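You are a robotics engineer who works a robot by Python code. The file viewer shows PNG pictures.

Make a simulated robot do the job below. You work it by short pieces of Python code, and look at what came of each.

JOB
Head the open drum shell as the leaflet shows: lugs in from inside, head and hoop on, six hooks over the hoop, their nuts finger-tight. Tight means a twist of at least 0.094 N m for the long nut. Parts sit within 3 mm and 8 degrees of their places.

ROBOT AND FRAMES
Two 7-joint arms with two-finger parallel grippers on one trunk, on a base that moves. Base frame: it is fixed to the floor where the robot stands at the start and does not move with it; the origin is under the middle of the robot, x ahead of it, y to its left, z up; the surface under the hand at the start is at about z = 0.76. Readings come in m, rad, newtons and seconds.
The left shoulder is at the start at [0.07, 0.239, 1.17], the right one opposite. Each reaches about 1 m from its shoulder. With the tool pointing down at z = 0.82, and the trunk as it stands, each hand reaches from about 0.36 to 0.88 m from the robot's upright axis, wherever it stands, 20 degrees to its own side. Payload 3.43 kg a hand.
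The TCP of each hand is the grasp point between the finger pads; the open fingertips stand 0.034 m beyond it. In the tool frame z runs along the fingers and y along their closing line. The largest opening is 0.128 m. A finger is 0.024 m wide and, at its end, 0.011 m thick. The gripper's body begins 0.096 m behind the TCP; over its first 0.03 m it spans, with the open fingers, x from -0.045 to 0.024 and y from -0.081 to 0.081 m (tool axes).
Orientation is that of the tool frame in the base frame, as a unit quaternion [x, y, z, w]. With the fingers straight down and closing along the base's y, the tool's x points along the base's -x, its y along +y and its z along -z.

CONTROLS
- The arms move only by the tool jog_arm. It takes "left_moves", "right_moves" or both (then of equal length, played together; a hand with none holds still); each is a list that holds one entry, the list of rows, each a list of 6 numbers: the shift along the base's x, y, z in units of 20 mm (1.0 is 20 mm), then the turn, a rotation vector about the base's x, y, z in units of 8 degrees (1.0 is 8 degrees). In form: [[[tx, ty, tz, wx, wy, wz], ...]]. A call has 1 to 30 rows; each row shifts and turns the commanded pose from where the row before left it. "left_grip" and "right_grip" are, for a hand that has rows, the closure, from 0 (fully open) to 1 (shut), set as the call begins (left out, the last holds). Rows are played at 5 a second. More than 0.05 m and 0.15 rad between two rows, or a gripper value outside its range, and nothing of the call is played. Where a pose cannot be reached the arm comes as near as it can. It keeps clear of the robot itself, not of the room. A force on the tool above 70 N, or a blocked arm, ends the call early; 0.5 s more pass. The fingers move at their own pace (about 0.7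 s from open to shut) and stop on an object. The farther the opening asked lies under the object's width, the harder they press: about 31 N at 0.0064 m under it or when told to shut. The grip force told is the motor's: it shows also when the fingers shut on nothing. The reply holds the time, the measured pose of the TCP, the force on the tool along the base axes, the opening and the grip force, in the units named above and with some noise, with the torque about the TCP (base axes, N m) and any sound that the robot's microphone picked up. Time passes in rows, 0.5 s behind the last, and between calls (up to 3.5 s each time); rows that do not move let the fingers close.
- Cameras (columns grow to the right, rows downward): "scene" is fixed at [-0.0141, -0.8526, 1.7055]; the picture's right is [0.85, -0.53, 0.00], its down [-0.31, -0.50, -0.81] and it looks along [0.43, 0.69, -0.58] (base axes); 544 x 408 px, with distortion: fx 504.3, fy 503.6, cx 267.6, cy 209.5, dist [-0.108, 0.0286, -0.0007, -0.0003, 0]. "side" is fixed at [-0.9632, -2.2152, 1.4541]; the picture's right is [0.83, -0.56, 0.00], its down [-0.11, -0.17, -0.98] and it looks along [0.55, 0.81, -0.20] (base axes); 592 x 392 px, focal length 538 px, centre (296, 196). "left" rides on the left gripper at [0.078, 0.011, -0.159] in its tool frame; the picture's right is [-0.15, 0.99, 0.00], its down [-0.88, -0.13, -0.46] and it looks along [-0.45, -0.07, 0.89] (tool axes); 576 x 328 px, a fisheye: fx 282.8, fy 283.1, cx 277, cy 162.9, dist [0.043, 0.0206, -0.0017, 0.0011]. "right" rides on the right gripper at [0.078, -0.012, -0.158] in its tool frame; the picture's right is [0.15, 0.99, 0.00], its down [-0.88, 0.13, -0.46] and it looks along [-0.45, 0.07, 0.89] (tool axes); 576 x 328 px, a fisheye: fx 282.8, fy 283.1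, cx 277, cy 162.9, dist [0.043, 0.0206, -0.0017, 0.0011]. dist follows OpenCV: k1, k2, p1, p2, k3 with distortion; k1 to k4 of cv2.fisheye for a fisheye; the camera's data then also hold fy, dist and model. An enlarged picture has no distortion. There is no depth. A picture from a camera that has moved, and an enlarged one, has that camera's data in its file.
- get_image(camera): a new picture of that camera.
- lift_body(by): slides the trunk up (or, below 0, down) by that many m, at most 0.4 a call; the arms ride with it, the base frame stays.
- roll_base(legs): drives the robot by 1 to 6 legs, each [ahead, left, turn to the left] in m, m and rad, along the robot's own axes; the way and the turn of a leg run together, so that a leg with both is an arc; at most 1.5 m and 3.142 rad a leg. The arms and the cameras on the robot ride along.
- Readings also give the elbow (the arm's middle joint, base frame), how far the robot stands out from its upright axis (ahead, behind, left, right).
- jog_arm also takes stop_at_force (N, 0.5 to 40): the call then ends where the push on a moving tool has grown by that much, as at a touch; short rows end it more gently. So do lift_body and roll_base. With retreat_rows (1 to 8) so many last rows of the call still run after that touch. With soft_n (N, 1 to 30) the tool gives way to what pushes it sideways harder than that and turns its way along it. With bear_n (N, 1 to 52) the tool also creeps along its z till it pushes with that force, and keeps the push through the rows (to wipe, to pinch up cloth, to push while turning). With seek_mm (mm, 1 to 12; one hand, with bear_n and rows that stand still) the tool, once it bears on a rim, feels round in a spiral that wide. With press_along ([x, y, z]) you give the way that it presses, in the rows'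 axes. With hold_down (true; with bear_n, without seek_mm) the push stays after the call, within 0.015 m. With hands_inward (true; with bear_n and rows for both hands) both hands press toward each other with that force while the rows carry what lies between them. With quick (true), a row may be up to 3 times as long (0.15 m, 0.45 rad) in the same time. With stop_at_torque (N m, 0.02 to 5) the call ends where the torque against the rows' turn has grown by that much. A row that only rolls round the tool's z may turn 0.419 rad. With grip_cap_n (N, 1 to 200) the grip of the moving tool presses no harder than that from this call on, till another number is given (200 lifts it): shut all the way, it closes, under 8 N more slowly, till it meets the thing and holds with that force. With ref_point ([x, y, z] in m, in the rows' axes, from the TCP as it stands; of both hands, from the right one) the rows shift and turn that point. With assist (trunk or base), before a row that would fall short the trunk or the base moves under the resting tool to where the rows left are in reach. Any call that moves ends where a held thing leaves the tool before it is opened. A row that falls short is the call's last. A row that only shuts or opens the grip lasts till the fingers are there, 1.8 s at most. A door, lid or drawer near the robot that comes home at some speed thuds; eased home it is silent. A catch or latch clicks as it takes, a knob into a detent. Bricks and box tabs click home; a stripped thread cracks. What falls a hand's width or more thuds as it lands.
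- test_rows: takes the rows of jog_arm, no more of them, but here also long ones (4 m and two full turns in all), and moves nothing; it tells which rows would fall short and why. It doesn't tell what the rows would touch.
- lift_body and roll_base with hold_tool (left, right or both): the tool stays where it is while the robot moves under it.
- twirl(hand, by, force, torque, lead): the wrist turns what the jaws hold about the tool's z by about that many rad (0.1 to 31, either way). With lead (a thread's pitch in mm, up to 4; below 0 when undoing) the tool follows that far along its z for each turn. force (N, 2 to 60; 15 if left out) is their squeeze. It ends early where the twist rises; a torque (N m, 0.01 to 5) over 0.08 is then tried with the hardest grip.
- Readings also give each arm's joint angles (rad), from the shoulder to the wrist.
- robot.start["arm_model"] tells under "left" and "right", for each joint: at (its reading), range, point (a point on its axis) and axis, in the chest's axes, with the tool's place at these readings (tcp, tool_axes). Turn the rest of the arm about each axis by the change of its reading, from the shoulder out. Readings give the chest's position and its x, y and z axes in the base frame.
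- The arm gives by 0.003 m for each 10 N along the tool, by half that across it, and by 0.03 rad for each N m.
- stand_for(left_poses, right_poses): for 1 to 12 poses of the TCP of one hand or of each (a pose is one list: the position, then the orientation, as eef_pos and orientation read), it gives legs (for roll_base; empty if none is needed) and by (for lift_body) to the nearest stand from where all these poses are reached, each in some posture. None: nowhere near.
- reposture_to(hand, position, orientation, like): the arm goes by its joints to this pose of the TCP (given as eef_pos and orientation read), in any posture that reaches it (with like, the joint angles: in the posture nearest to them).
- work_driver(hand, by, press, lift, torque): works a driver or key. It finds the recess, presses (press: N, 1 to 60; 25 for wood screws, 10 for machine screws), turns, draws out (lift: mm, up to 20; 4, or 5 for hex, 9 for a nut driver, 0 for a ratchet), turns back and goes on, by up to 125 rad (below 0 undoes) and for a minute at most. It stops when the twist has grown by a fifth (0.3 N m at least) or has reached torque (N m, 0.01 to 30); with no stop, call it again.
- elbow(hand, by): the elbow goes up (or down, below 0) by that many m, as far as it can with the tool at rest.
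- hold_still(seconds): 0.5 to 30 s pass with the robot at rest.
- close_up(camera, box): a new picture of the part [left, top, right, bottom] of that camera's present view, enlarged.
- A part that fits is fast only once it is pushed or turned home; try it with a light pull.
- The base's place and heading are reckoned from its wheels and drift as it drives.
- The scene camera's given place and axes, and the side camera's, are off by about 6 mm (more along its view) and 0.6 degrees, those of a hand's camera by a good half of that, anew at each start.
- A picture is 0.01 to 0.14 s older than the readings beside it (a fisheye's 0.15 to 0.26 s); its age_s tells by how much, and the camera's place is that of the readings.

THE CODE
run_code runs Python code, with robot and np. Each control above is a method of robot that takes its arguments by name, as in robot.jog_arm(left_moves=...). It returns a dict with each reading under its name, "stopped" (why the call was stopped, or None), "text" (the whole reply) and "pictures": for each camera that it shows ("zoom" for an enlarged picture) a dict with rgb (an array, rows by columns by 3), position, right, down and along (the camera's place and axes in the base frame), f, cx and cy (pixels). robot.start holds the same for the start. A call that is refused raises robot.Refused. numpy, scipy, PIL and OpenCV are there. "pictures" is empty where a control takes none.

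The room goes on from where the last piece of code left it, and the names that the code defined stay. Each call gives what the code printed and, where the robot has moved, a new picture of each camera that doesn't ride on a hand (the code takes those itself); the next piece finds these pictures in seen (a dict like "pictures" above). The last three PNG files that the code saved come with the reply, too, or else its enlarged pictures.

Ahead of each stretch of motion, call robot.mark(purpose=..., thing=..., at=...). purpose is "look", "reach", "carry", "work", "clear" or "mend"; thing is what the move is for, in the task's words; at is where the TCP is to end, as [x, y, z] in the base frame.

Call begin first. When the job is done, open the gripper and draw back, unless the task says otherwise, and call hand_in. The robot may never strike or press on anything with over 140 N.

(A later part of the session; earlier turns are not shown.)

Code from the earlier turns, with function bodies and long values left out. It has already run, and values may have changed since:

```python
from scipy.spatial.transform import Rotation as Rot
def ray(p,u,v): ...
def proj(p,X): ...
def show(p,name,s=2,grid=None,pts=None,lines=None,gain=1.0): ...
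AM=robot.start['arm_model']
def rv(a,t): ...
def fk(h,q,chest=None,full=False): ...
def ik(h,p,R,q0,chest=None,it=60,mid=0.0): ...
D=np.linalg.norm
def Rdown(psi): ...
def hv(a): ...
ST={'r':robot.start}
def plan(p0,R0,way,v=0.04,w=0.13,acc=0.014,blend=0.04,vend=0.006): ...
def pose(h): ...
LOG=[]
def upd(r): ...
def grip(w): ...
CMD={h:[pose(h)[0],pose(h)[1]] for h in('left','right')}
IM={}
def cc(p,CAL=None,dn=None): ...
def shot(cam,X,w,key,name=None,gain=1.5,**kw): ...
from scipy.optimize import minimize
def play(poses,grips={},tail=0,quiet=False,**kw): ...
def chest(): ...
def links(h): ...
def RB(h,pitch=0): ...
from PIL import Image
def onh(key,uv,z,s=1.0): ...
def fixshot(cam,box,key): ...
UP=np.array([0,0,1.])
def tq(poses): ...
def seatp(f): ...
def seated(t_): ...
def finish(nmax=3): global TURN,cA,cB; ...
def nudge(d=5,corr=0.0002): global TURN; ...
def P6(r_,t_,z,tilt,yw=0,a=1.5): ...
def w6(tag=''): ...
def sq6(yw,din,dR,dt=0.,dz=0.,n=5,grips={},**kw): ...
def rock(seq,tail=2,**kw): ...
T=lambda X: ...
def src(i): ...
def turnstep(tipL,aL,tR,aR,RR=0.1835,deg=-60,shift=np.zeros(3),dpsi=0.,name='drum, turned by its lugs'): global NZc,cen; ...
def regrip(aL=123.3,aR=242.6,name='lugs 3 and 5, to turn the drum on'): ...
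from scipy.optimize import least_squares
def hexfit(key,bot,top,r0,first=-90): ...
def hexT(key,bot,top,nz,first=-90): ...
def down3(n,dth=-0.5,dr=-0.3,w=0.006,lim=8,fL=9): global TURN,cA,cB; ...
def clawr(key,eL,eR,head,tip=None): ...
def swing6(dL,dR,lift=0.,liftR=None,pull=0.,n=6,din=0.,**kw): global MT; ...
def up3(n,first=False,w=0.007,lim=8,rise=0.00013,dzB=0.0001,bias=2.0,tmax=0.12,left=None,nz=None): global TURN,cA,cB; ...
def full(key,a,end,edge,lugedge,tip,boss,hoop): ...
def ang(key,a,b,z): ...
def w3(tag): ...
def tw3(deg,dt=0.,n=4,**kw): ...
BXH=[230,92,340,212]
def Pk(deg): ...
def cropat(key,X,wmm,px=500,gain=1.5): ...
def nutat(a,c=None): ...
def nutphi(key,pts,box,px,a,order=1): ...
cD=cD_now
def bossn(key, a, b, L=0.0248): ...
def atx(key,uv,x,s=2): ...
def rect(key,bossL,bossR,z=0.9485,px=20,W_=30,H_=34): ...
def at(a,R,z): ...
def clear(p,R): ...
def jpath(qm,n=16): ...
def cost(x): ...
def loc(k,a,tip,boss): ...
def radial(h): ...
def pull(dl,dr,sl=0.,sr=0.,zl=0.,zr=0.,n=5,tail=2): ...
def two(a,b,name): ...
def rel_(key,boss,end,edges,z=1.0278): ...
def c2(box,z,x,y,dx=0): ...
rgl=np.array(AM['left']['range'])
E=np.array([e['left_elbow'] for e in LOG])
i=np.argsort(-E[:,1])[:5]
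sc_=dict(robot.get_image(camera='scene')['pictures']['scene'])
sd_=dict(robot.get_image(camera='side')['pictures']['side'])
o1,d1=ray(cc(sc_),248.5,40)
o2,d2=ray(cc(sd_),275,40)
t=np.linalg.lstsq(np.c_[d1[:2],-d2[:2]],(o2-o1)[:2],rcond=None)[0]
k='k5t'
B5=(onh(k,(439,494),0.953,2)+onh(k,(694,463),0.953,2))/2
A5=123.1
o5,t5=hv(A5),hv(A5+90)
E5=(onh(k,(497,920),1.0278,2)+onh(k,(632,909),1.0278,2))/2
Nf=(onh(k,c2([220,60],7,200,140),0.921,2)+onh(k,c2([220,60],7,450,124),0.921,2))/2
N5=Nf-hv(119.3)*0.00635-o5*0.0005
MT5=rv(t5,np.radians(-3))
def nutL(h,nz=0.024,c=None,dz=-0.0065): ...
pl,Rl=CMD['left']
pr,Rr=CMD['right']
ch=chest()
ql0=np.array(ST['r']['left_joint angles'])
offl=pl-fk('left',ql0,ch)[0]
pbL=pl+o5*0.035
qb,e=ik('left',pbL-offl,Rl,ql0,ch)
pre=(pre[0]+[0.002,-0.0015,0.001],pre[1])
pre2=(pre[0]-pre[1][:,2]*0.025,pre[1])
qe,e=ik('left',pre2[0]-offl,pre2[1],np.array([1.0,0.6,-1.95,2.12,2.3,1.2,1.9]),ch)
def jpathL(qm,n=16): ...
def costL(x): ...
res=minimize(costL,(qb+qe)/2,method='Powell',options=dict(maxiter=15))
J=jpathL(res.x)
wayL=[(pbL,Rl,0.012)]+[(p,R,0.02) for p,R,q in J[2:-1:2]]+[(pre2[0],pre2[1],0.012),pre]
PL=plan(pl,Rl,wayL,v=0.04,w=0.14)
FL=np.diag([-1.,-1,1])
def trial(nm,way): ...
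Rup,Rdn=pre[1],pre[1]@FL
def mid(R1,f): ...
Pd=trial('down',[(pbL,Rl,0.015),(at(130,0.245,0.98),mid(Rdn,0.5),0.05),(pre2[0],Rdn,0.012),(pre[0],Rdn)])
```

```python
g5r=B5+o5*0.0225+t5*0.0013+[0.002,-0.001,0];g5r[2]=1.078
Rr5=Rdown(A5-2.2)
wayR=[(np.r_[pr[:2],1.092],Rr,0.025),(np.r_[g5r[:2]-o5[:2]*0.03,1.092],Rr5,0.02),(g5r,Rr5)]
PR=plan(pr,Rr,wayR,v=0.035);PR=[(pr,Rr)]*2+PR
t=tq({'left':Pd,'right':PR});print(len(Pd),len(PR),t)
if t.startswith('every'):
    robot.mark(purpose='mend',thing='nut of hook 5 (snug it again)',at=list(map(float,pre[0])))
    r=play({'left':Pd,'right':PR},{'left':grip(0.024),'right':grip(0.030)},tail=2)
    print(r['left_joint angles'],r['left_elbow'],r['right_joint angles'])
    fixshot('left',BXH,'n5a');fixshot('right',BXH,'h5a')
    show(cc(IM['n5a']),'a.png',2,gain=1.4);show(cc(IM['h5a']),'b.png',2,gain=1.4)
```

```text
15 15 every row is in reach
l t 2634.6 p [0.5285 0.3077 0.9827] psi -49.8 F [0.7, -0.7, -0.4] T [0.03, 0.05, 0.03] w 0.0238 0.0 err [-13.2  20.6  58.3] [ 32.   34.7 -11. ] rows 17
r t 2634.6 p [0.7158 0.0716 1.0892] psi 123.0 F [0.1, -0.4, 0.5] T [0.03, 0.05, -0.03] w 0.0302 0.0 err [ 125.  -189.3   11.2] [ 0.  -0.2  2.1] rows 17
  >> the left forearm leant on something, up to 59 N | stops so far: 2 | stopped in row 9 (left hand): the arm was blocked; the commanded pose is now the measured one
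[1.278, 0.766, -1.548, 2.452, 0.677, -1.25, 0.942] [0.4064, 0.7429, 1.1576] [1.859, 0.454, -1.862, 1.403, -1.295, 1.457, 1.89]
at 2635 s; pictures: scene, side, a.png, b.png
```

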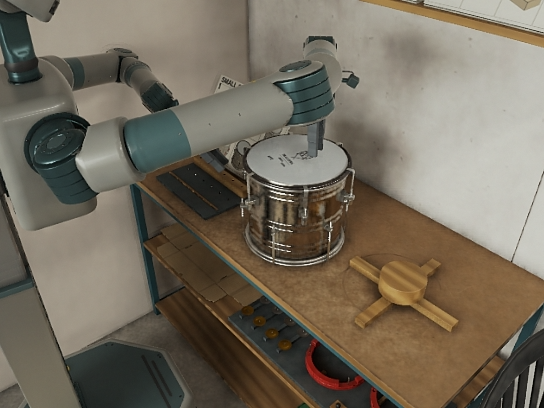

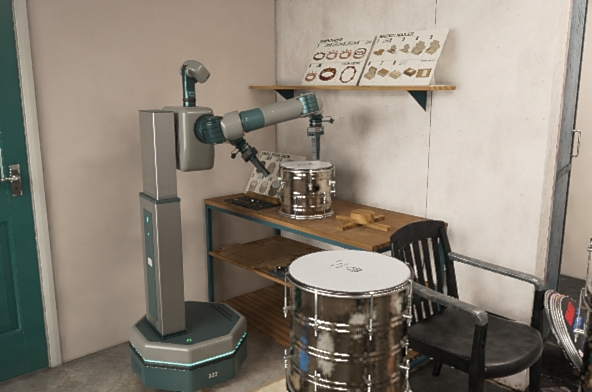

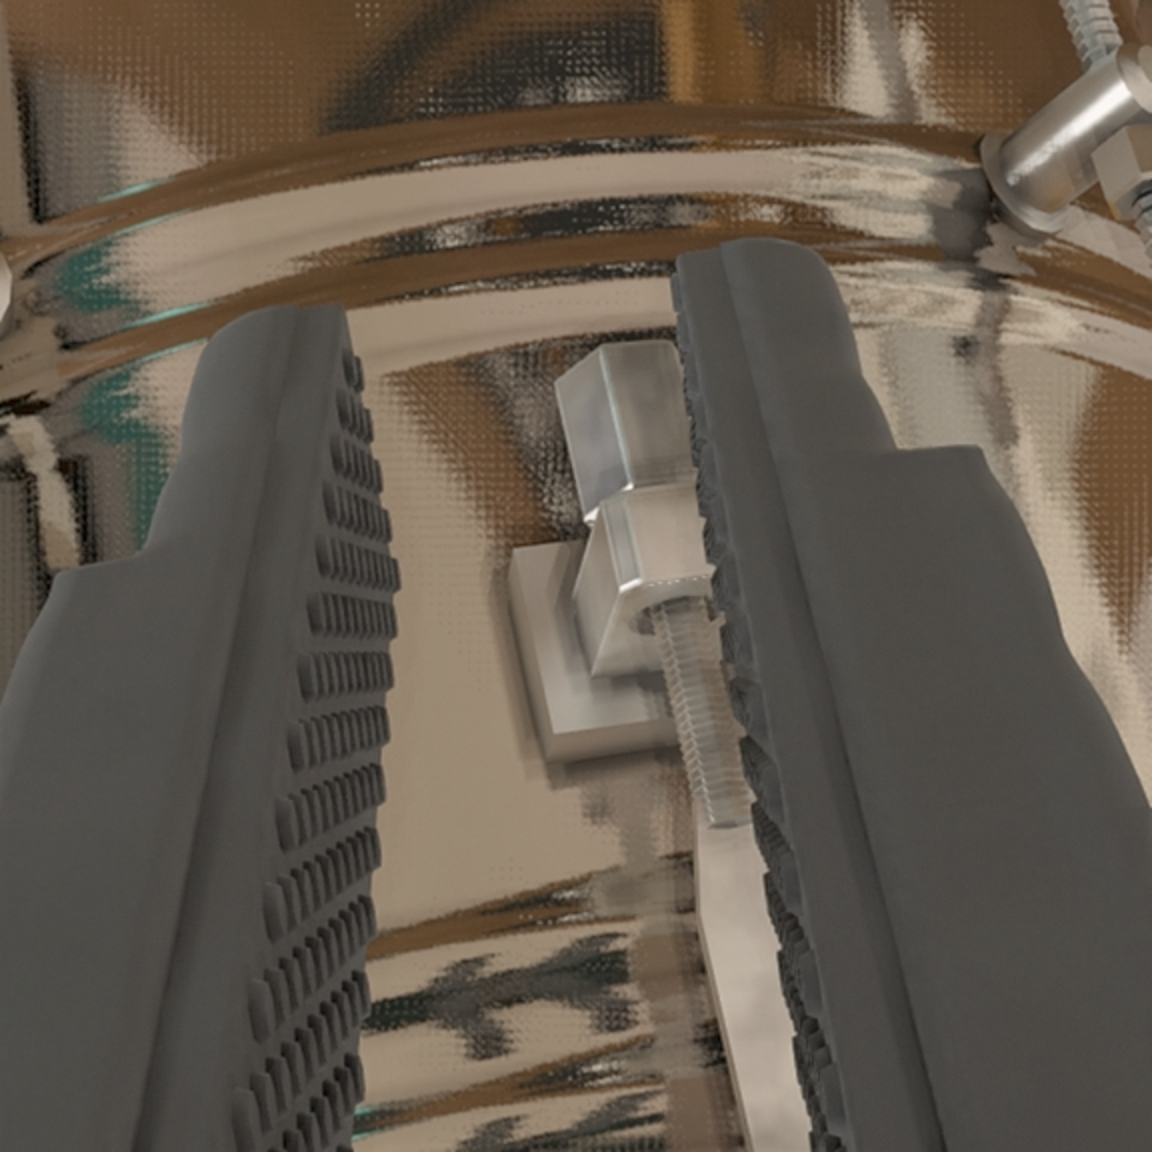

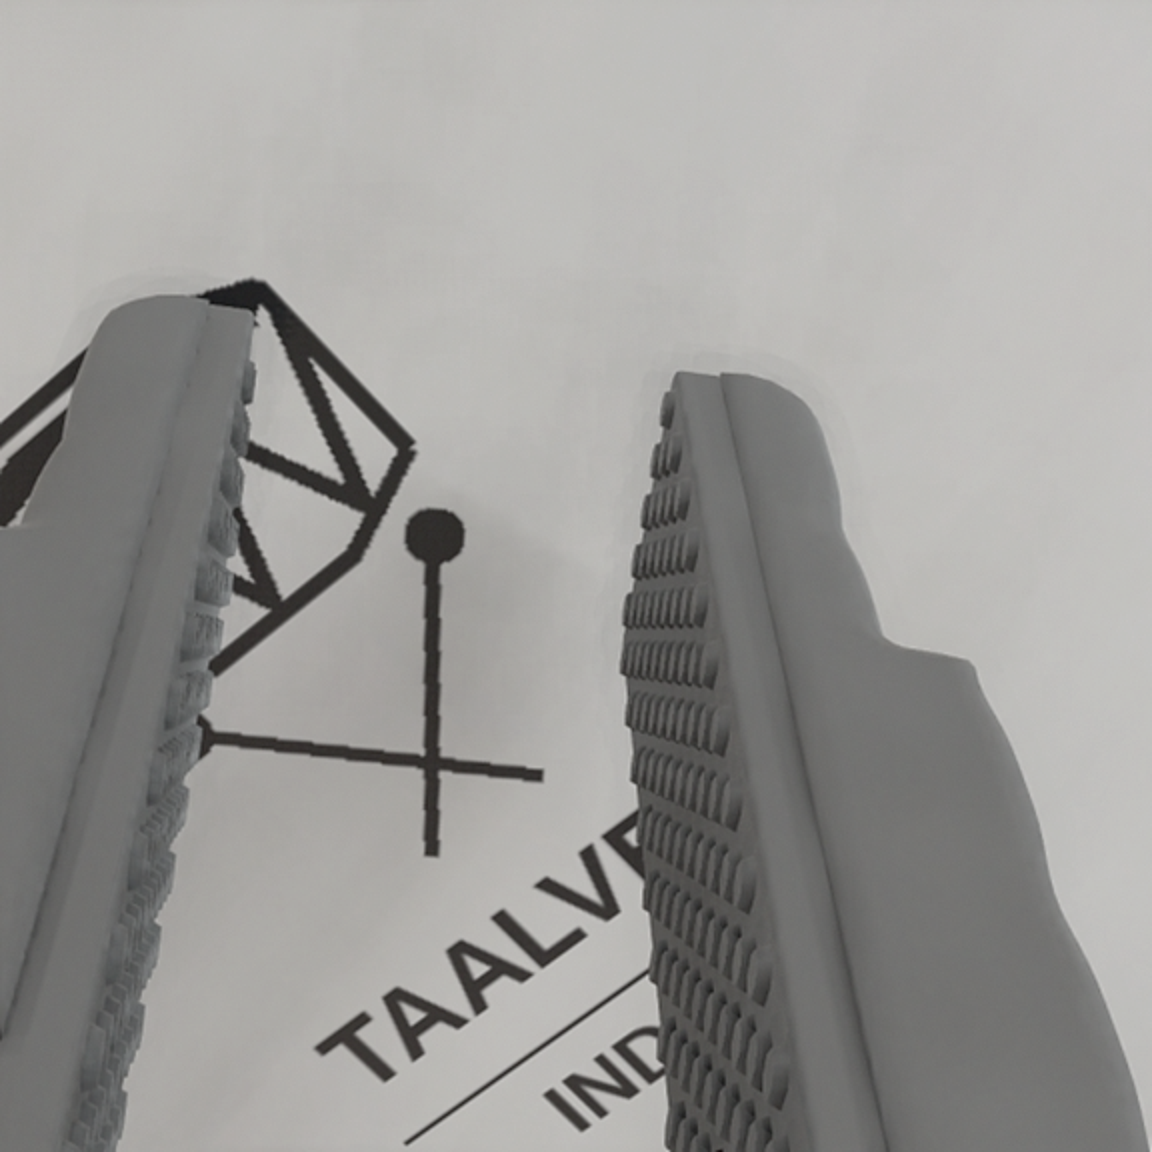

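```python
print(r['text'])
print(links('left').round(3))
e_=np.array(r['left_elbow'])
shot('scene',e_[None,:],130,'el1','a.png');shot('side',e_[None,:],130,'el2','b.png')
# left wall: its foot line on the floor in the scene and side pictures
for cam_,uvs in ((sc_,[(100,336),(150,311)]),(sd_,[(62,365),(128,341)])):
    for uv in uvs:
        o,d=ray(cc(cam_),*uv);print(cam_['cam'],uv,(o+d*(0-o[2])/d[2]).round(3))
```

```text
clock: 2634.6
left_eef_pos: [0.5285, 0.3077, 0.9827]
left_orientation: [0.376, 0.859, -0.092, 0.334]
left_ft_force: [0.7, -0.7, -0.4]
left_ft_torque: [0.03, 0.05, 0.03]
left_gripper_width: 0.0238
left_gripper_force: 0.0
left_joint angles: [1.278, 0.766, -1.548, 2.452, 0.677, -1.25, 0.942]
left_elbow: [0.4064, 0.7429, 1.1576]
right_eef_pos: [0.7158, 0.0716, 1.0892]
right_orientation: [0.879, -0.477, 0.001, -0.001]
right_ft_force: [0.1, -0.4, 0.5]
right_ft_torque: [0.03, 0.05, -0.03]
right_gripper_width: 0.0302
right_gripper_force: 0.0
right_joint angles: [1.859, 0.454, -1.862, 1.403, -1.295, 1.457, 1.89]
right_elbow: [0.4738, -0.1682, 1.3577]
left joints allow a turn about the tool's z of: [4.887, -2.967]
right joints allow a turn about the tool's z of: [1.396, -4.887]
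the left forearm leant on something, up to 59 N
trunk travel left (down, up): [-0.732, 0.208]
robot x, y, heading: [0.0206, 0.2273, 0.007]
stands out: [0.77, 0.299, 0.581, 0.484]
chest position: [0.0258, 0.2298, 1.2507]
chest axes: [[1.0, -0.0004, -0.0044], [0.0004, 1.0, 0.0013], [0.0044, -0.0013, 1.0]]
stops so far: 2
stopped in row 9 (left hand): the arm was blocked; the commanded pose is now the measured one
[[0.092 0.391 1.252]
 [0.092 0.467 1.252]
 [0.181 0.556 1.225]
 [0.41  0.74  1.157]
 [0.43  0.63  1.153]
 [0.405 0.402 1.163]
 [0.433 0.38  1.121]]
scene (100, 336) [0.122 0.769 0.   ]
scene (150, 311) [0.367 0.795 0.   ]
side (62, 365) [-0.534  0.642  0.   ]
side (128, 341) [-0.161  0.716  0.   ]
at 2635 s; pictures: a.png, b.png
```

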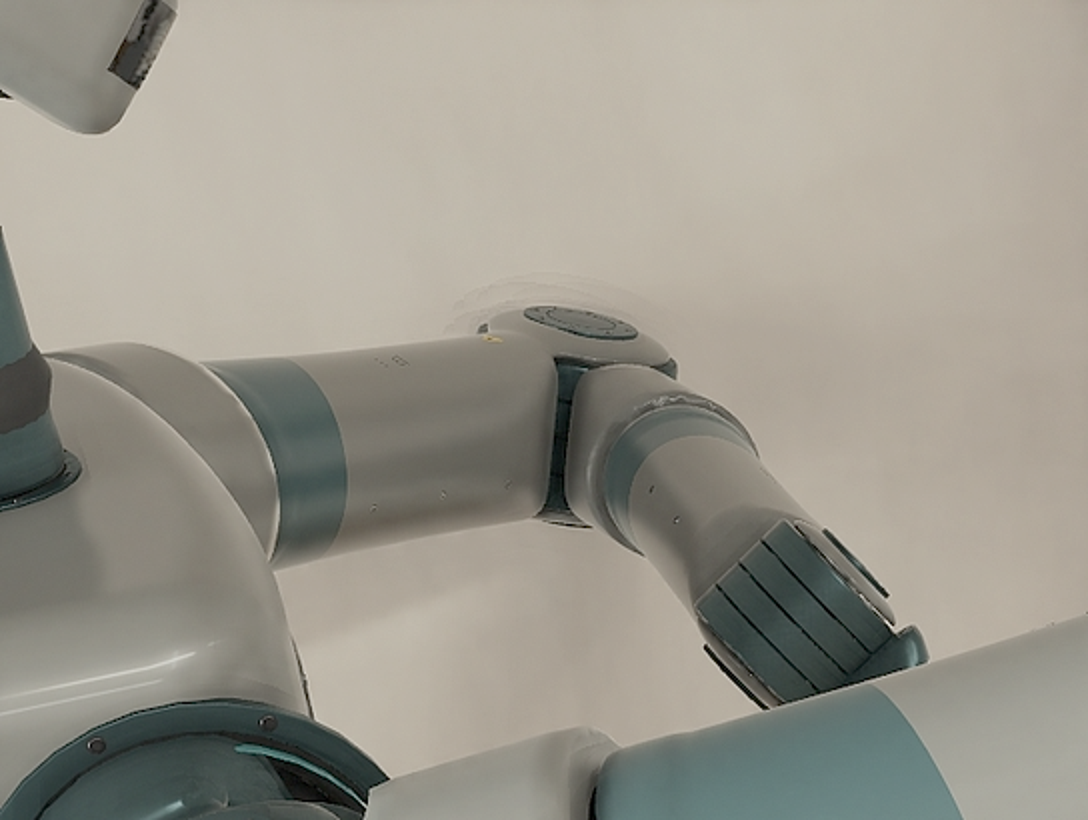

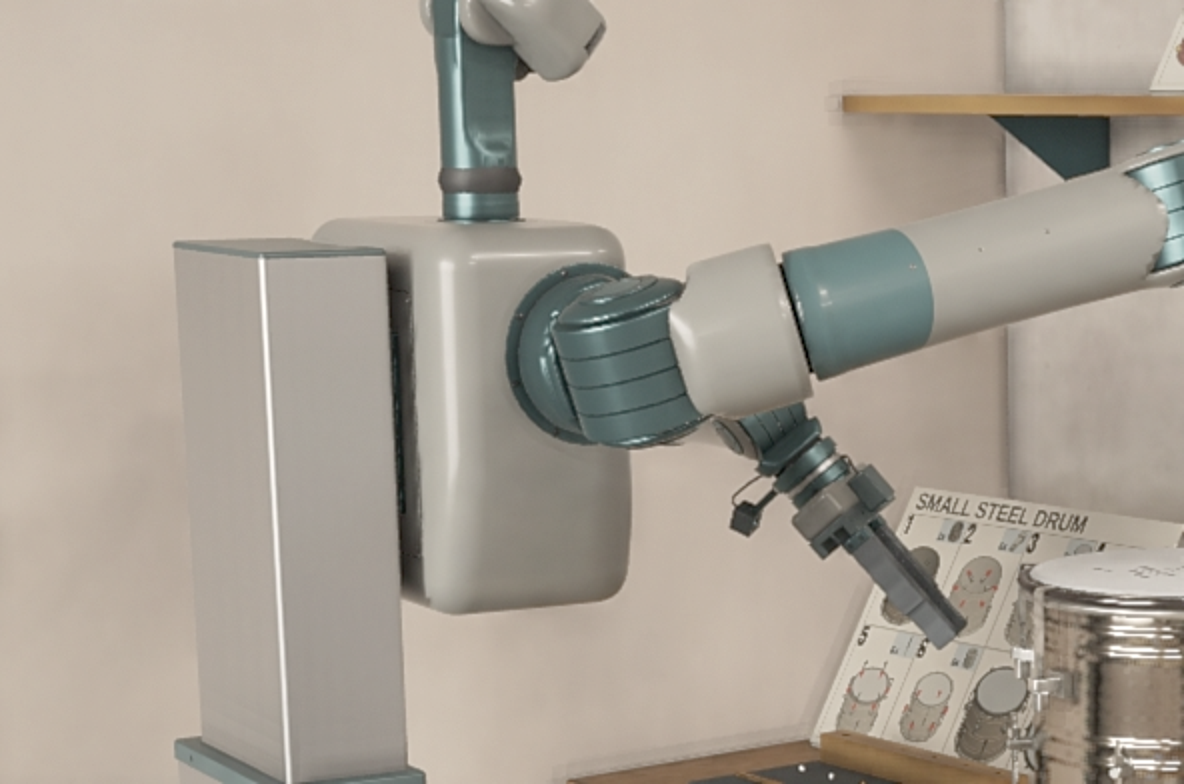

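```python
q_=np.array(r['left_joint angles']);pl,Rl=pose('left');cp,cR=chest();o_=pl-fk('left',q_,(cp,cR))[0]
for dy in (0,-0.02,-0.05,-0.1,-0.15,-0.2):
    q_,e=ik('left',pl-o_,Rl,q_,(cp+[0,dy,0],cR));print(dy,q_.round(2),fk('left',q_,(cp+[0,dy,0],cR),True)[2][3].round(3),round(e,4))
robot.mark(purpose='mend',thing='left elbow off the wall',at=list(map(float,pl)))
r=upd(robot.roll_base(legs=[[-0.02,-0.20,0.0]],hold_tool='both'))
print(r['text'])
```

```text
0 [ 1.28  0.77 -1.55  2.45  0.68 -1.24  0.94] [0.409 0.741 1.158] 0.0
-0.02 [ 1.28  0.83 -1.55  2.46  0.7  -1.2   0.9 ] [0.393 0.741 1.163] 0.0
-0.05 [ 1.28  0.92 -1.55  2.47  0.72 -1.13  0.85] [0.365 0.739 1.172] 0.0
-0.1 [ 1.29  1.08 -1.56  2.46  0.78 -1.01  0.73] [0.316 0.728 1.188] 0.0
-0.15 [ 1.3   1.22 -1.58  2.43  0.86 -0.89  0.59] [0.265 0.708 1.205] 0.0001
-0.2 [ 1.33  1.34 -1.6   2.39  0.99 -0.78  0.4 ] [0.216 0.677 1.221] 0.0001
clock: 2639.3
left_eef_pos: [0.5274, 0.3051, 0.9849]
left_orientation: [0.377, 0.859, -0.091, 0.336]
left_ft_force: [-0.5, 0.1, -0.7]
left_ft_torque: [-0.03, 0.05, -0.05]
left_gripper_width: 0.0238
left_gripper_force: 0.0
left_joint angles: [1.278, 0.815, -1.543, 2.457, 0.691, -1.215, 0.909]
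left_elbow: [0.3939, 0.7389, 1.1626]
right_eef_pos: [0.7182, 0.0674, 1.0869]
right_orientation: [0.878, -0.478, 0.005, 0.001]
right_ft_force: [-0.9, 0.4, 0.0]
right_ft_torque: [0.01, -0.01, 0.01]
right_gripper_width: 0.0302
right_gripper_force: 0.1
right_joint angles: [1.854, 0.424, -1.859, 1.384, -1.297, 1.456, 1.906]
right_elbow: [0.4799, -0.1736, 1.3515]
the left forearm leant on something, up to 23 N
trunk travel left (down, up): [-0.732, 0.208]
robot x, y, heading: [0.0206, 0.2103, 0.004]
stands out: [0.771, 0.299, 0.597, 0.472]
chest position: [0.0234, 0.211, 1.2519]
chest axes: [[1.0, -0.0009, -0.0037], [0.0009, 1.0, 0.0013], [0.0037, -0.0013, 1.0]]
stops so far: 3
stopped in leg 1: the robot was blocked (the scanner: something stands in an arm's way); the commanded pose is now the measured one
at 2639 s; pictures: scene, side
```

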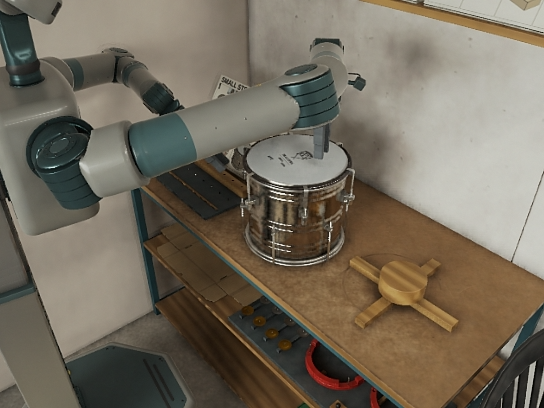

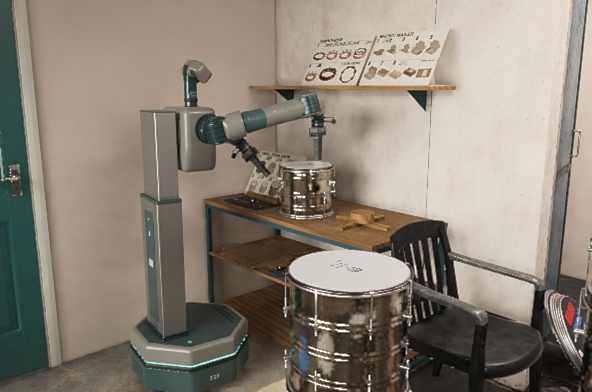

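```python
CMD['left']=list(pose('left'));CMD['right']=list(pose('right'))
q0l=np.array(ST['r']['left_joint angles']);pl,Rl=pose('left');ch=chest();o_=pl-fk('left',q0l,ch)[0]
def wallgap(e): return (0.688+0.13*e[0])-e[1]
def worst(p,R,ch_,h='left'):
    q,e=ik(h,p-o_,R,q0l,ch_,it=200);pts=fk(h,q,ch_,True)[2];S_,E_,W_=pts[1],pts[3],pts[5];u=(W_-S_)/D(W_-S_)
    Es=[S_+rv(u,a)@(E_-S_) for a in np.linspace(0,2*np.pi,72)];return min(wallgap(x) for x in Es),e,q[3]
print('now',wallgap(np.array(ST['r']['left_elbow'])))
Rback=Rdown(-56)
for f in (0.05,0.1,0.2,0.4,0.7,1.0):
    R=Rot.from_rotvec(Rot.from_matrix(Rback@Rl.T).as_rotvec()*f).as_matrix()@Rl;p=pl+f*(np.array([0.555,0.30,1.02])-pl)
    q,e=ik('left',p-o_,R,q0l,ch);E_=fk('left',q,ch,True)[2][3];print(f,E_.round(3),'gap %.3f'%wallgap(E_),'worst %.3f'%worst(p,R,ch)[0],'clear %.3f'%clear(p,R))
for dy,dx in((-0.18,0),(-0.24,0),(-0.24,-0.05),(-0.28,0)):
    c_=(ch[0]+[dx,dy,0],ch[1]);print(dy,dx,[round(worst(p,R,c_)[0],3) for p,R in Pd[::2]],np.round(worst(*Pd[-1],c_),2),
       'right',ik('right',g5r-UP*0.045,Rr5,ST['r']['right_joint angles'],c_,it=200))
```

```text
now 0.0003069999999999462
0.05 [0.4   0.734 1.171] gap 0.006 worst 0.006 clear 0.038
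0.1 [0.406 0.73  1.178] gap 0.011 worst 0.011 clear 0.038
0.2 [0.416 0.721 1.193] gap 0.021 worst 0.021 clear 0.038
0.4 [0.435 0.702 1.218] gap 0.043 worst 0.043 clear 0.038
0.7 [0.459 0.668 1.249] gap 0.080 worst 0.080 clear 0.039
1.0 [0.48  0.628 1.272] gap 0.122 worst 0.122 clear 0.038
-0.18 0 [np.float64(0.18), np.float64(0.123), np.float64(0.073), np.float64(0.038), np.float64(0.025), np.float64(0.027), np.float64(0.039), np.float64(0.053)] [0.05 0.   2.17] right (array([ 1.7614, -0.2966, -1.8216,  1.0967, -1.2655,  1.3912,  2.3725]), np.float64(2.8202902277276235e-06))
-0.24 0 [np.float64(0.201), np.float64(0.149), np.float64(0.105), np.float64(0.078), np.float64(0.07), np.float64(0.072), np.float64(0.082), np.float64(0.093)] [0.09 0.   2.09] right (array([ 1.6124, -0.3714, -1.5888,  0.8216, -1.5204,  1.5727,  2.3075]), np.float64(0.06589344407011645))
-0.24 -0.05 [np.float64(0.221), np.float64(0.166), np.float64(0.118), np.float64(0.086), np.float64(0.075), np.float64(0.077), np.float64(0.087), np.float64(0.1)] [0.1 0.  2. ] right (array([ 1.6025, -0.3714, -1.5777,  0.5303, -1.5393,  1.585 ,  2.0974]), np.float64(0.13342832036156657))
-0.28 0 [np.float64(0.219), np.float64(0.171), np.float64(0.132), np.float64(0.111), np.float64(0.105), np.float64(0.107), np.float64(0.115), np.float64(0.124)] [0.12 0.   2.03] right (array([ 1.6035, -0.3714, -1.5721,  0.6517, -1.541 ,  1.584 ,  2.2502]), np.float64(0.15706360623288507))
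at 2639 s; pictures: none, as the robot has not moved
```

```python
bxy=np.array(ST['r']['robot x, y, heading']);b0=np.r_[bxy[:2],0]
def chs(dx,dy,dth,dz=0):
    Rz=rv(UP,np.radians(dth));return (b0+[dx,dy,dz]+Rz@(ch[0]-b0),Rz@ch[1])
rg=np.array(AM['right']['range']);qr0=np.array(ST['r']['right_joint angles']);out_=[]
for dx in(-0.05,0,0.03):
  for dy in(-0.18,-0.22,-0.26):
    for dth in(0,10,20):
        c_=chs(dx,dy,dth);g=min(worst(p,R,c_)[0] for p,R in Pd[6::2]);gf=worst(*Pd[-1],c_)
        q,e=ik('right',g5r-UP*0.045,Rr5,qr0,c_,it=100)
        out_.append((g,gf[0],gf[2],dx,dy,dth,e,q[1],q[3]))
for o in sorted(out_,reverse=True):
    if o[6]<1e-3: print(np.round(o,3))
```

```text
[ 0.099  0.126  1.78  -0.05  -0.26  20.     0.    -0.048  1.037]
[ 0.091  0.116  1.886 -0.05  -0.26  10.     0.    -0.337  0.713]
[ 0.089  0.114  1.903  0.    -0.26  20.     0.    -0.028  1.225]
[ 0.084  0.108  1.97   0.03  -0.26  20.     0.    -0.026  1.32 ]
[ 0.083  0.107  1.996  0.    -0.26  10.     0.    -0.278  0.981]
[ 0.08   0.103  2.055  0.03  -0.26  10.     0.    -0.261  1.102]
[ 0.07   0.098  1.831 -0.05  -0.22  20.     0.     0.059  1.204]
[ 0.061  0.089  1.938 -0.05  -0.22  10.     0.    -0.202  0.947]
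[ 0.059  0.087  1.956  0.    -0.22  20.     0.     0.071  1.376]
[ 0.054  0.081  2.023  0.03  -0.22  20.     0.     0.069  1.465]
[ 0.052  0.079  2.05   0.    -0.22  10.     0.    -0.165  1.163]
[ 0.049  0.075  2.11   0.03  -0.22  10.     0.    -0.156  1.27 ]
[ 0.045  0.074  1.872 -0.05  -0.18  20.     0.     0.159  1.345]
[ 0.036  0.064  1.98  -0.05  -0.18  10.     0.    -0.09   1.119]
[ 0.034  0.062  1.998  0.    -0.18  20.     0.     0.165  1.507]
[ 0.033  0.06   2.069 -0.05  -0.18   0.     0.    -0.354  0.843]
[ 0.028  0.056  2.066  0.03  -0.18  20.     0.     0.161  1.593]
[ 0.026  0.054  2.093  0.    -0.18  10.     0.    -0.064  1.313]
[ 0.025  0.053  2.169  0.    -0.18   0.     0.    -0.297  1.097]
[ 0.022  0.05   2.222  0.03  -0.18   0.     0.    -0.278  1.217]
[ 0.021  0.05   2.154  0.03  -0.18  10.     0.    -0.058  1.412]
at 2639 s; pictures: none, as the robot has not moved
```

```python
f=0.75;Rq=Rot.from_rotvec(Rot.from_matrix(Rback@Rl.T).as_rotvec()*f).as_matrix()@Rl;pq=pl+f*(np.array([0.555,0.30,1.02])-pl)
print('gap along the roll',[round(float(worst(pq,Rq,chs(-0.03*s,-0.26*s,18*s))[0]),3) for s in np.linspace(0,1,6)])
P=plan(pl,Rl,[(pq,Rq)],v=0.03,w=0.10)
robot.mark(purpose='mend',thing='left elbow off the wall',at=list(map(float,pq)))
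r=play({'left':P},tail=1);print(r['left_elbow'],wallgap(np.array(r['left_elbow'])))
```

```text
gap along the roll [0.087, 0.091, 0.103, 0.122, 0.15, 0.185]
l t 2641.9 p [0.5492 0.2986 1.0089] psi -54.0 F [-0.1, -0.6, -0.2] T [-0.01, 0.02, 0.02] w 0.0238 0.0 err [ 1.1 -2.7 -2.3] [-0.2  0.3  0.1] rows 8
  >> the left forearm leant on something, up to 11 N | stops so far: 3
[0.4636, 0.6644, 1.2418] 0.08386799999999994
at 2642 s; pictures: scene, side
```

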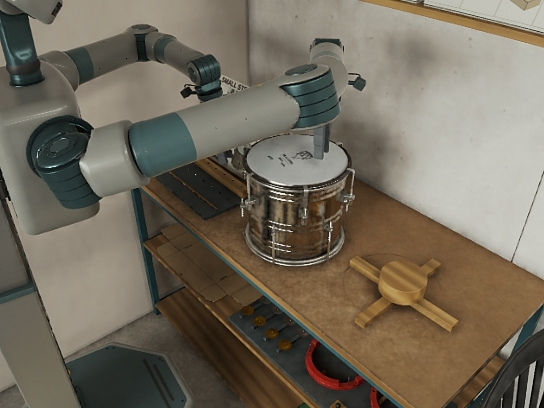

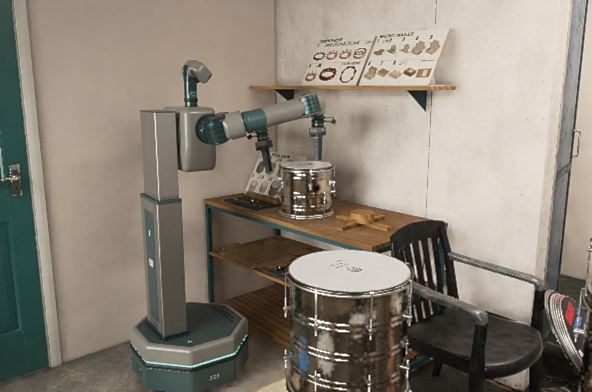

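```python
fixshot('right',BXH,'rr0');fixshot('left',[150,20,420,290],'ll0')
print('right along the roll',[np.round(ik('right',*pose('right'),ST['r']['right_joint angles'],chs(-0.03*s,-0.26*s,18*s))[0],2).tolist() for s in(0.5,1)])
robot.mark(purpose='mend',thing='a stand from which the left arm reaches the nut of hook 5 clear of the wall',at=list(map(float,pose('left')[0])))
r=upd(robot.roll_base(legs=[[-0.070,-0.253,0.314]],hold_tool='both'))
print(r['text']);print(wallgap(np.array(r['left_elbow'])))
fixshot('right',BXH,'rr1');fixshot('left',[150,20,420,290],'ll1')
two(Image.fromarray(np.asarray(IM['rr0']['rgb'])),Image.fromarray(np.asarray(IM['rr1']['rgb'])),'a.png');two(Image.fromarray(np.asarray(IM['ll0']['rgb'])),Image.fromarray(np.asarray(IM['ll1']['rgb'])),'b.png')
```

```text
right along the roll [[1.85, 0.37, -1.87, 1.32, -1.28, 1.45, 2.06], [1.83, 0.3, -1.88, 1.18, -1.27, 1.47, 2.14]]
clock: 2647.9
left_eef_pos: [0.5465, 0.3017, 1.0087]
left_orientation: [0.45, 0.888, -0.026, 0.087]
left_ft_force: [-0.5, 0.1, 0.0]
left_ft_torque: [-0.01, 0.0, 0.0]
left_gripper_width: 0.0238
left_gripper_force: 0.0
left_joint angles: [1.559, 0.667, -1.56, 1.754, 1.552, -1.393, -0.164]
left_elbow: [0.2424, 0.539, 1.2407]
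right_eef_pos: [0.7169, 0.0688, 1.0877]
right_orientation: [0.88, -0.474, 0.004, 0.002]
right_ft_force: [0.3, 0.3, -0.3]
right_ft_torque: [0.0, -0.03, -0.02]
right_gripper_width: 0.0302
right_gripper_force: 0.1
right_joint angles: [1.845, 0.316, -1.869, 1.213, -1.264, 1.473, 2.15]
right_elbow: [0.5461, -0.2268, 1.3533]
trunk travel left (down, up): [-0.727, 0.213]
robot x, y, heading: [-0.0088, -0.0466, 0.317]
stands out: [0.797, 0.299, 0.55, 0.426]
chest position: [-0.0047, -0.0467, 1.2464]
chest axes: [[0.9504, 0.3111, -0.0051], [-0.3111, 0.9504, -0.0007], [0.0047, 0.0023, 1.0]]
stops so far: 3
0.1805119999999999
at 2648 s; pictures: scene, side, a.png, b.png
```

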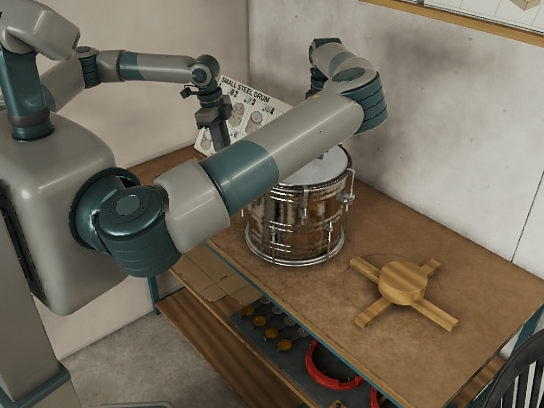

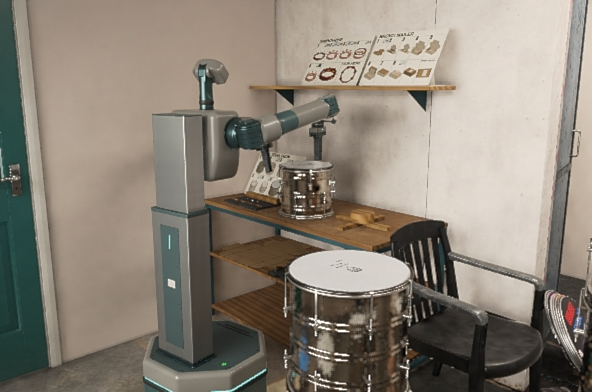

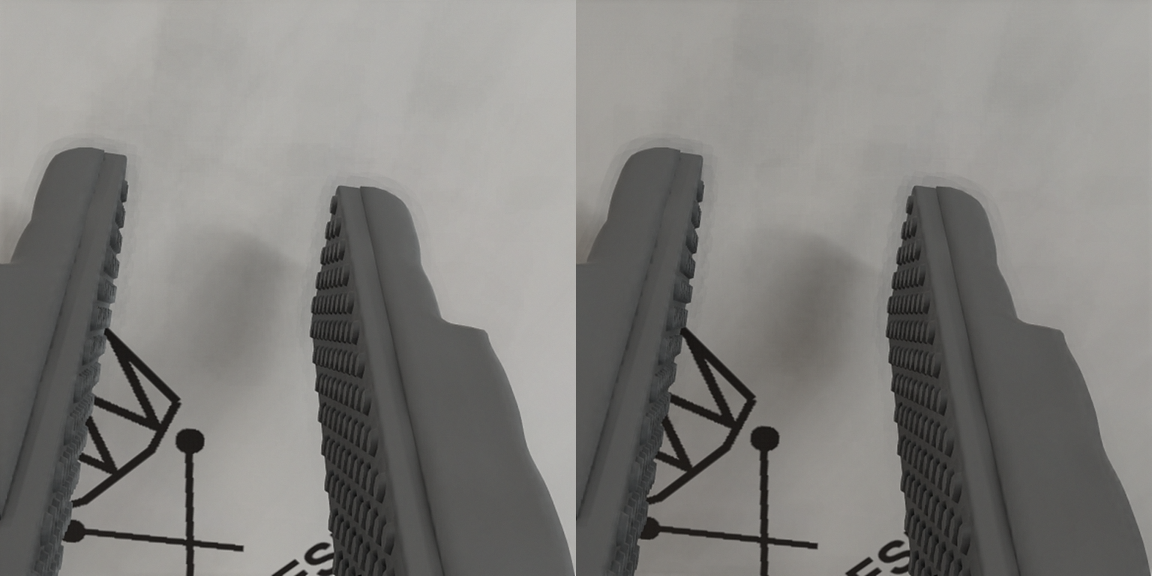

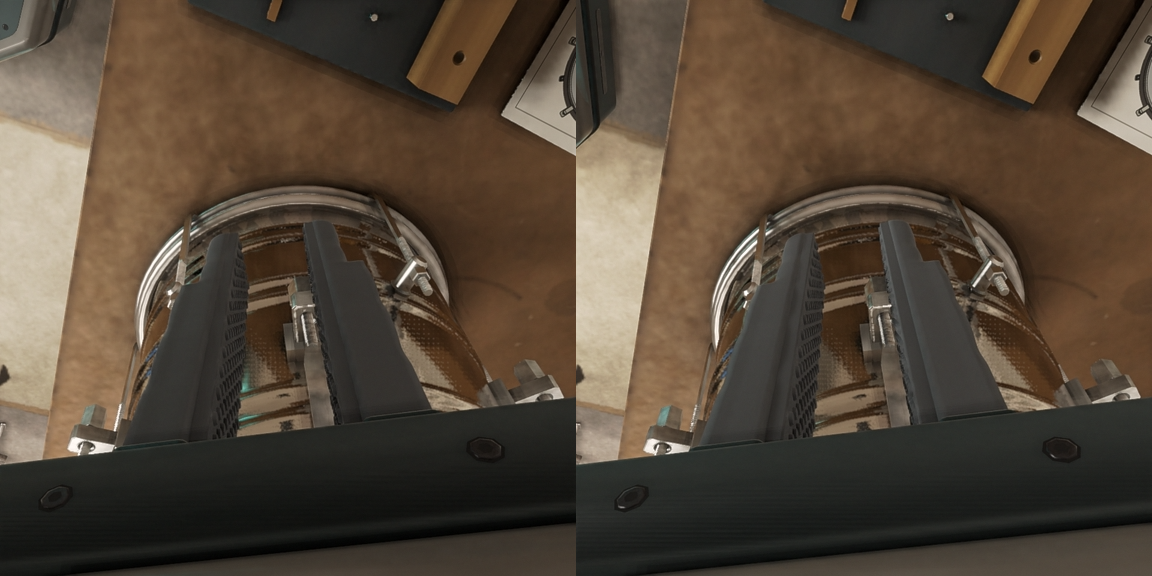

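```python
CMD['left']=list(pose('left'));CMD['right']=list(pose('right'))
pl,Rl=CMD['left'];pr,Rr=CMD['right'];ch=chest();q0l=np.array(ST['r']['left_joint angles']);o_=pl-fk('left',q0l,ch)[0]
drift=np.array([-0.002,0.002,0]);cD=cD+drift;B5=B5+drift;N5=N5+drift
pre=nutL(-30.7,0.062);pre=(pre[0],pre[1]@FL)
Pd=plan(pl,Rl,[(at(129,0.24,0.975),Rot.from_rotvec(Rot.from_matrix(pre[1]@Rl.T).as_rotvec()*0.45).as_matrix()@Rl,0.05),(pre[0]-pre[1][:,2]*0.022,pre[1],0.012),pre],v=0.035,w=0.12)
g5r=B5+o5*0.0225+t5*0.0013;g5r[2]=1.078
PR=plan(pr,Rr,[(np.r_[g5r[:2]-o5[:2]*0.03,1.09],Rr5,0.02),(g5r,Rr5)],v=0.028);PR=[(pr,Rr)]*4+PR
gap=min(worst(p,R,ch)[0] for p,R in Pd);t=tq({'left':Pd,'right':PR});print(len(Pd),len(PR),t,'gap %.3f'%gap,'clear %.3f'%min(clear(p,R) for p,R in Pd[:-3]))
if t.startswith('every') and gap>0.06:
    robot.mark(purpose='mend',thing='nut of hook 5 (snug it again)',at=list(map(float,pre[0])))
    r=play({'left':Pd,'right':PR},tail=2)
    print(r['left_joint angles'],r['left_elbow'],r['right_joint angles'],r['right_elbow'])
    fixshot('left',BXH,'n5a');fixshot('right',BXH,'h5a')
    show(cc(IM['n5a']),'a.png',2,gain=1.4);show(cc(IM['h5a']),'b.png',2,gain=1.4)
```

```text
14 14 every row is in reach gap 0.090 clear 0.029
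l t 2652.0 p [0.5385 0.2909 0.9237] psi -53.9 F [0.15, -0.09, -0.02] T [-0.01, 0.0, -0.03] w 0.0238 0.1 err [0.8 0.3 0.3] [0.  0.2 0.2] rows 16
r t 2652.0 p [0.5875 0.263  1.077 ] psi 120.8 F [-0.08, -0.01, 0.05] T [0.03, -0.02, 0.0] w 0.0302 0.1 err [ 0.7 -0.9 -1. ] [ 0.1  0.1 -0.1] rows 16
  >> stops so far: 3
[0.522, 0.897, -1.018, 1.873, 0.805, 0.093, 0.075] [0.0312, 0.5486, 1.0049] [1.822, -0.065, -1.822, 1.1, -1.225, 1.452, 2.461] [0.5037, -0.0689, 1.3442]
at 2652 s; pictures: scene, side, a.png, b.png
```

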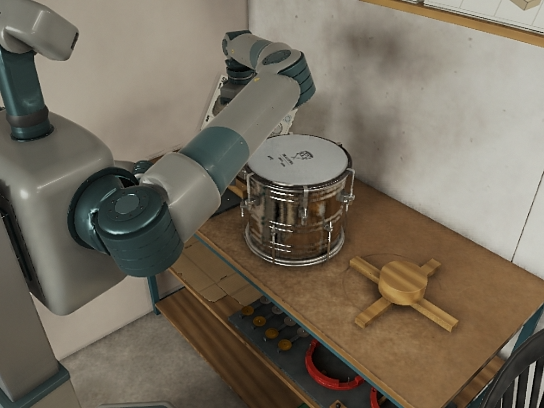

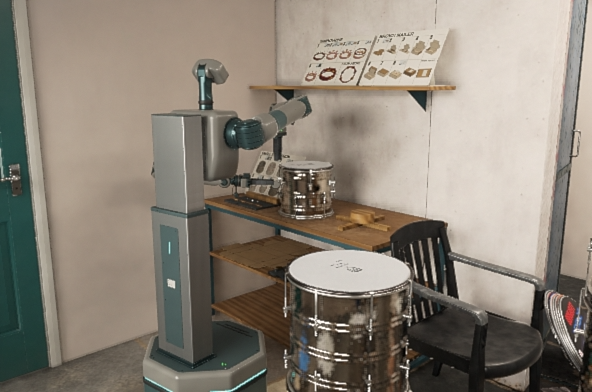

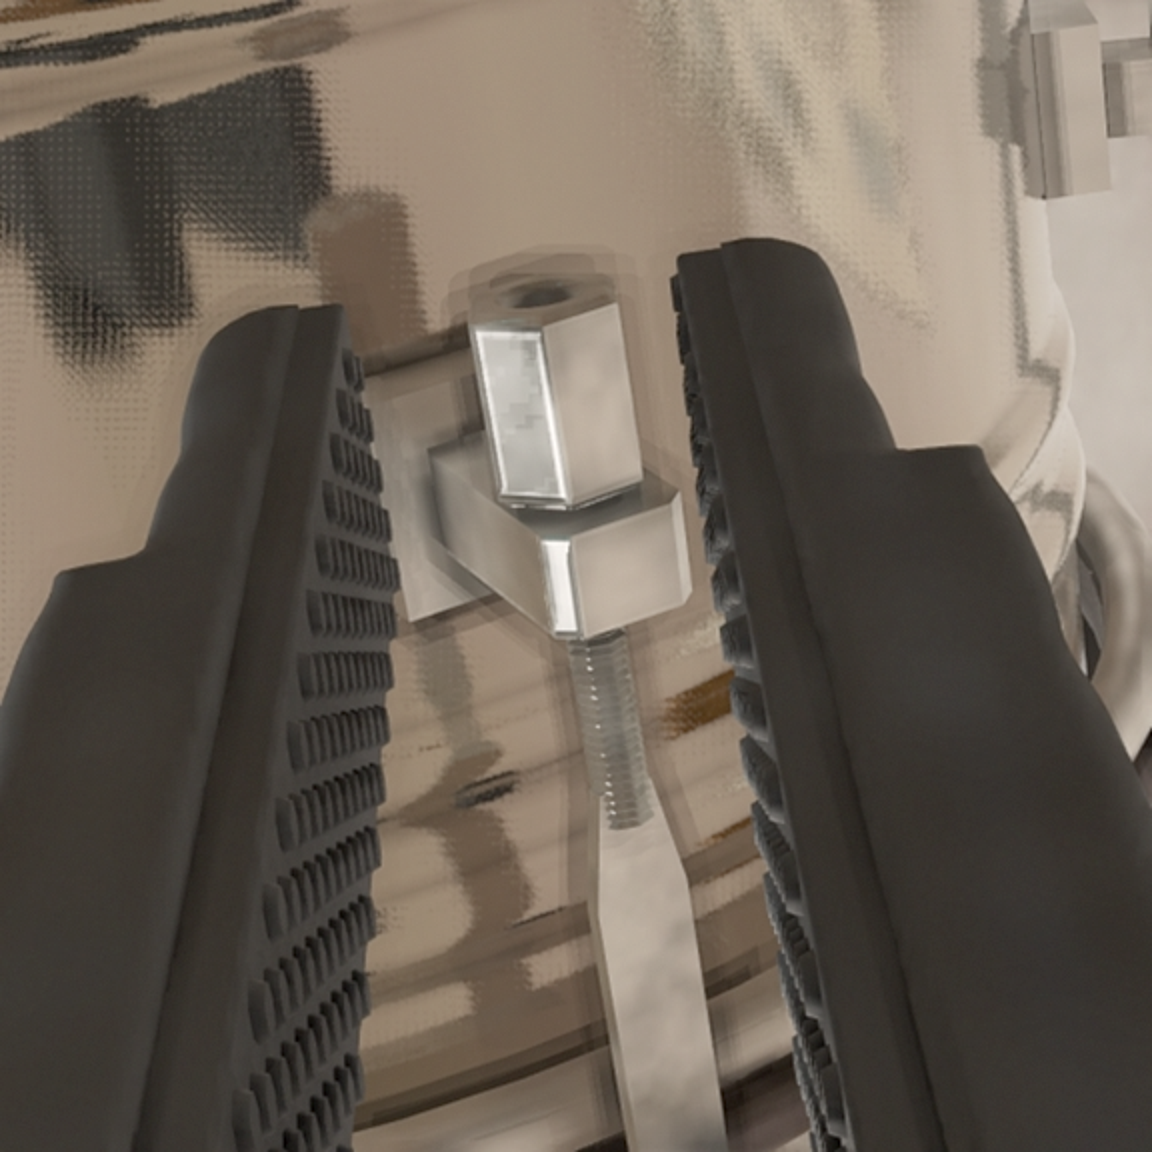

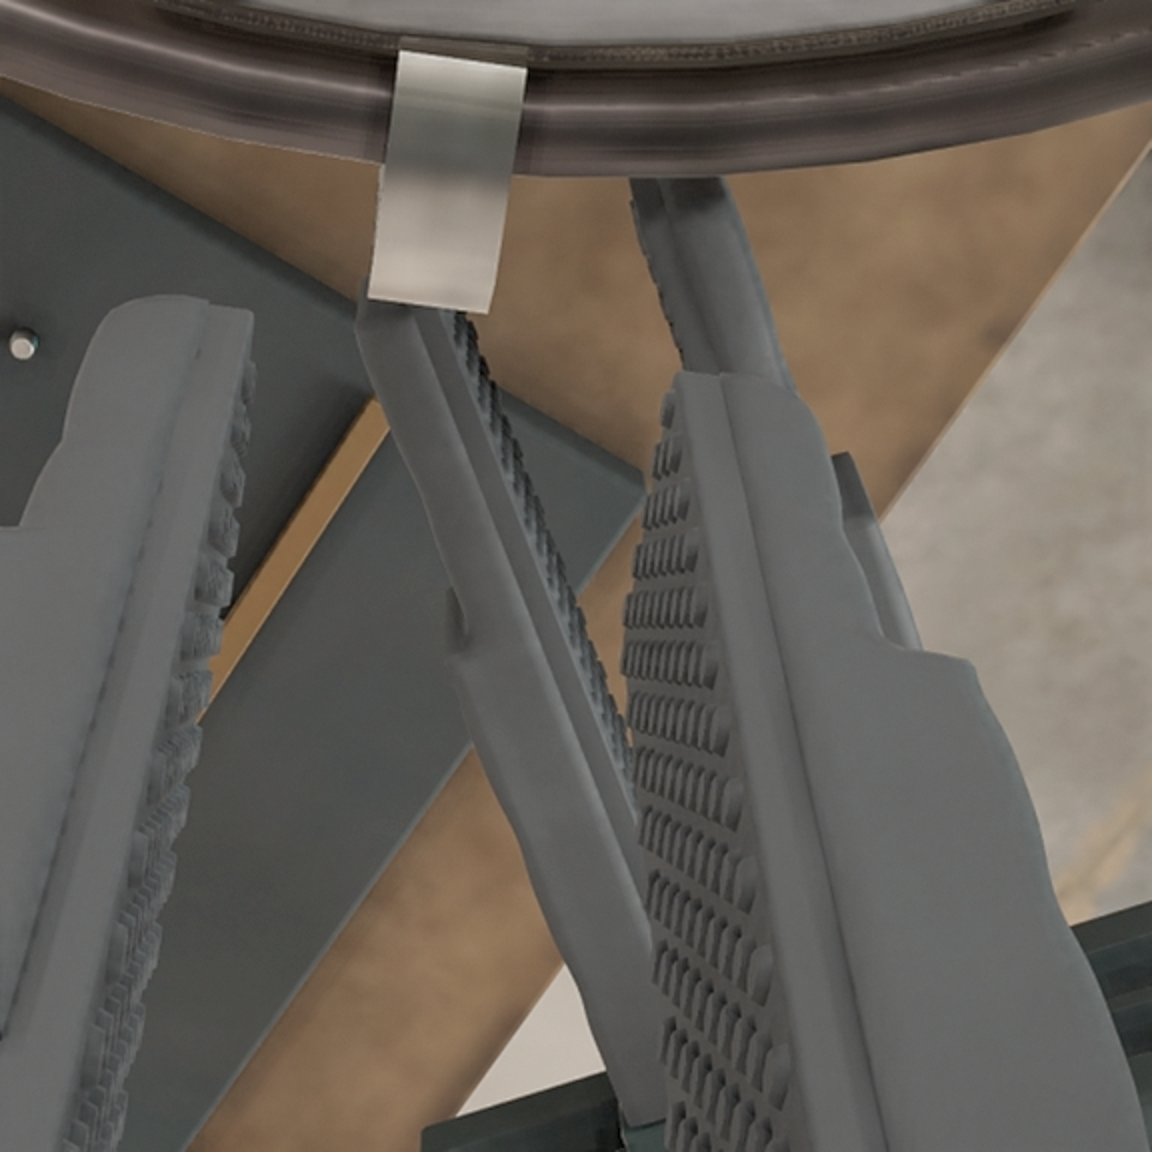

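```python
def fitnutL(key,bot,top,N0,phi0,L0=16.5):
    cam=cc(IM[key]);
    def pts(q):
        M=rv(t5,np.radians(-q[4]))@rv(o5,np.radians(q[5]));c=N0+q[:3]*1e-3
        return np.array([c+M@(hv(q[3]+a)*7.35e-3+UP*s*q[6]*0.5e-3) for s,L_ in((-1,bot),(1,top)) for a in(60,0,-60)[::ORD][:len(L_)]])
    f=lambda q:np.r_[(((proj(cam,pts(q))+.5)*2-.5)-np.array(bot+top)).ravel()/2,q[:3]/3,(q[4]-4.5)/1,q[5]/1,(q[6]-L0)/1]
    s=least_squares(f,[0,0,0,phi0,4,0,L0]);c=N0+s.x[:3]*1e-3;k=IM[key]
    print(key,'d',s.x[:3].round(1),'corner az %.1f tilt %.1f roll %.1f len %.1f'%tuple(s.x[3:]),'cost %.1f'%s.cost,'tool',(k['R'].T@(c-k['tcp'])*1e3).round(1),'hand heading %.1f'%np.degrees(np.arctan2(k['R'][1,2],k['R'][0,2])));return c,s.x
for ORD in(1,-1): cN,xN=fitnutL('n5a',[(470,322),(542,326),(616,304)],[(500,502),(569,508),(641,482)],N5,149.3)
k='h5a'
for nm,a_,b_,z in(('end',(399,51),(527,68),1.0278),('bend',(369,297),(488,313),1.0285)):
    A_,B_=onh(k,a_,z,2),onh(k,b_,z,2);M=(A_+B_)/2;print(nm,'w %.1f'%(D(A_-B_)*1e3),'tool',(IM[k]['R'].T@(M-IM[k]['tcp'])*1e3).round(1),'normal %.1f'%((ang(k,a_,b_,z)-90)%360),'out %.1f tan %.1f'%((M-B5)@o5*1e3,(M-B5)@t5*1e3))
H_=onh(k,(540,175),1.0225,2);print('hoop outer',(IM[k]['R'].T@(H_-IM[k]['tcp'])*1e3).round(1),(H_-B5)@o5)
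```

```text
n5a d [2.3 1.2 2.9] corner az 151.1 tilt 3.8 roll 0.5 len 16.9 cost 2.6 tool [-8.1  1.5 62. ] hand heading -30.8
n5a d [0.3 2.2 5.5] corner az 325.9 tilt -1.1 roll -2.1 len 16.9 cost 134.0 tool [-10.6   1.4  59.7] hand heading -30.8
end w 10.1 tool [28.8 -2.7 50.4] normal 121.5 out -6.5 tan 2.1
bend w 9.7 tool [ 8.7 -2.7 49.7] normal 121.0 out 13.5 tan 1.2
hoop outer [19.   5.  55.7] 0.003531539482883931
at 2652 s; pictures: none, as the robot has not moved
```

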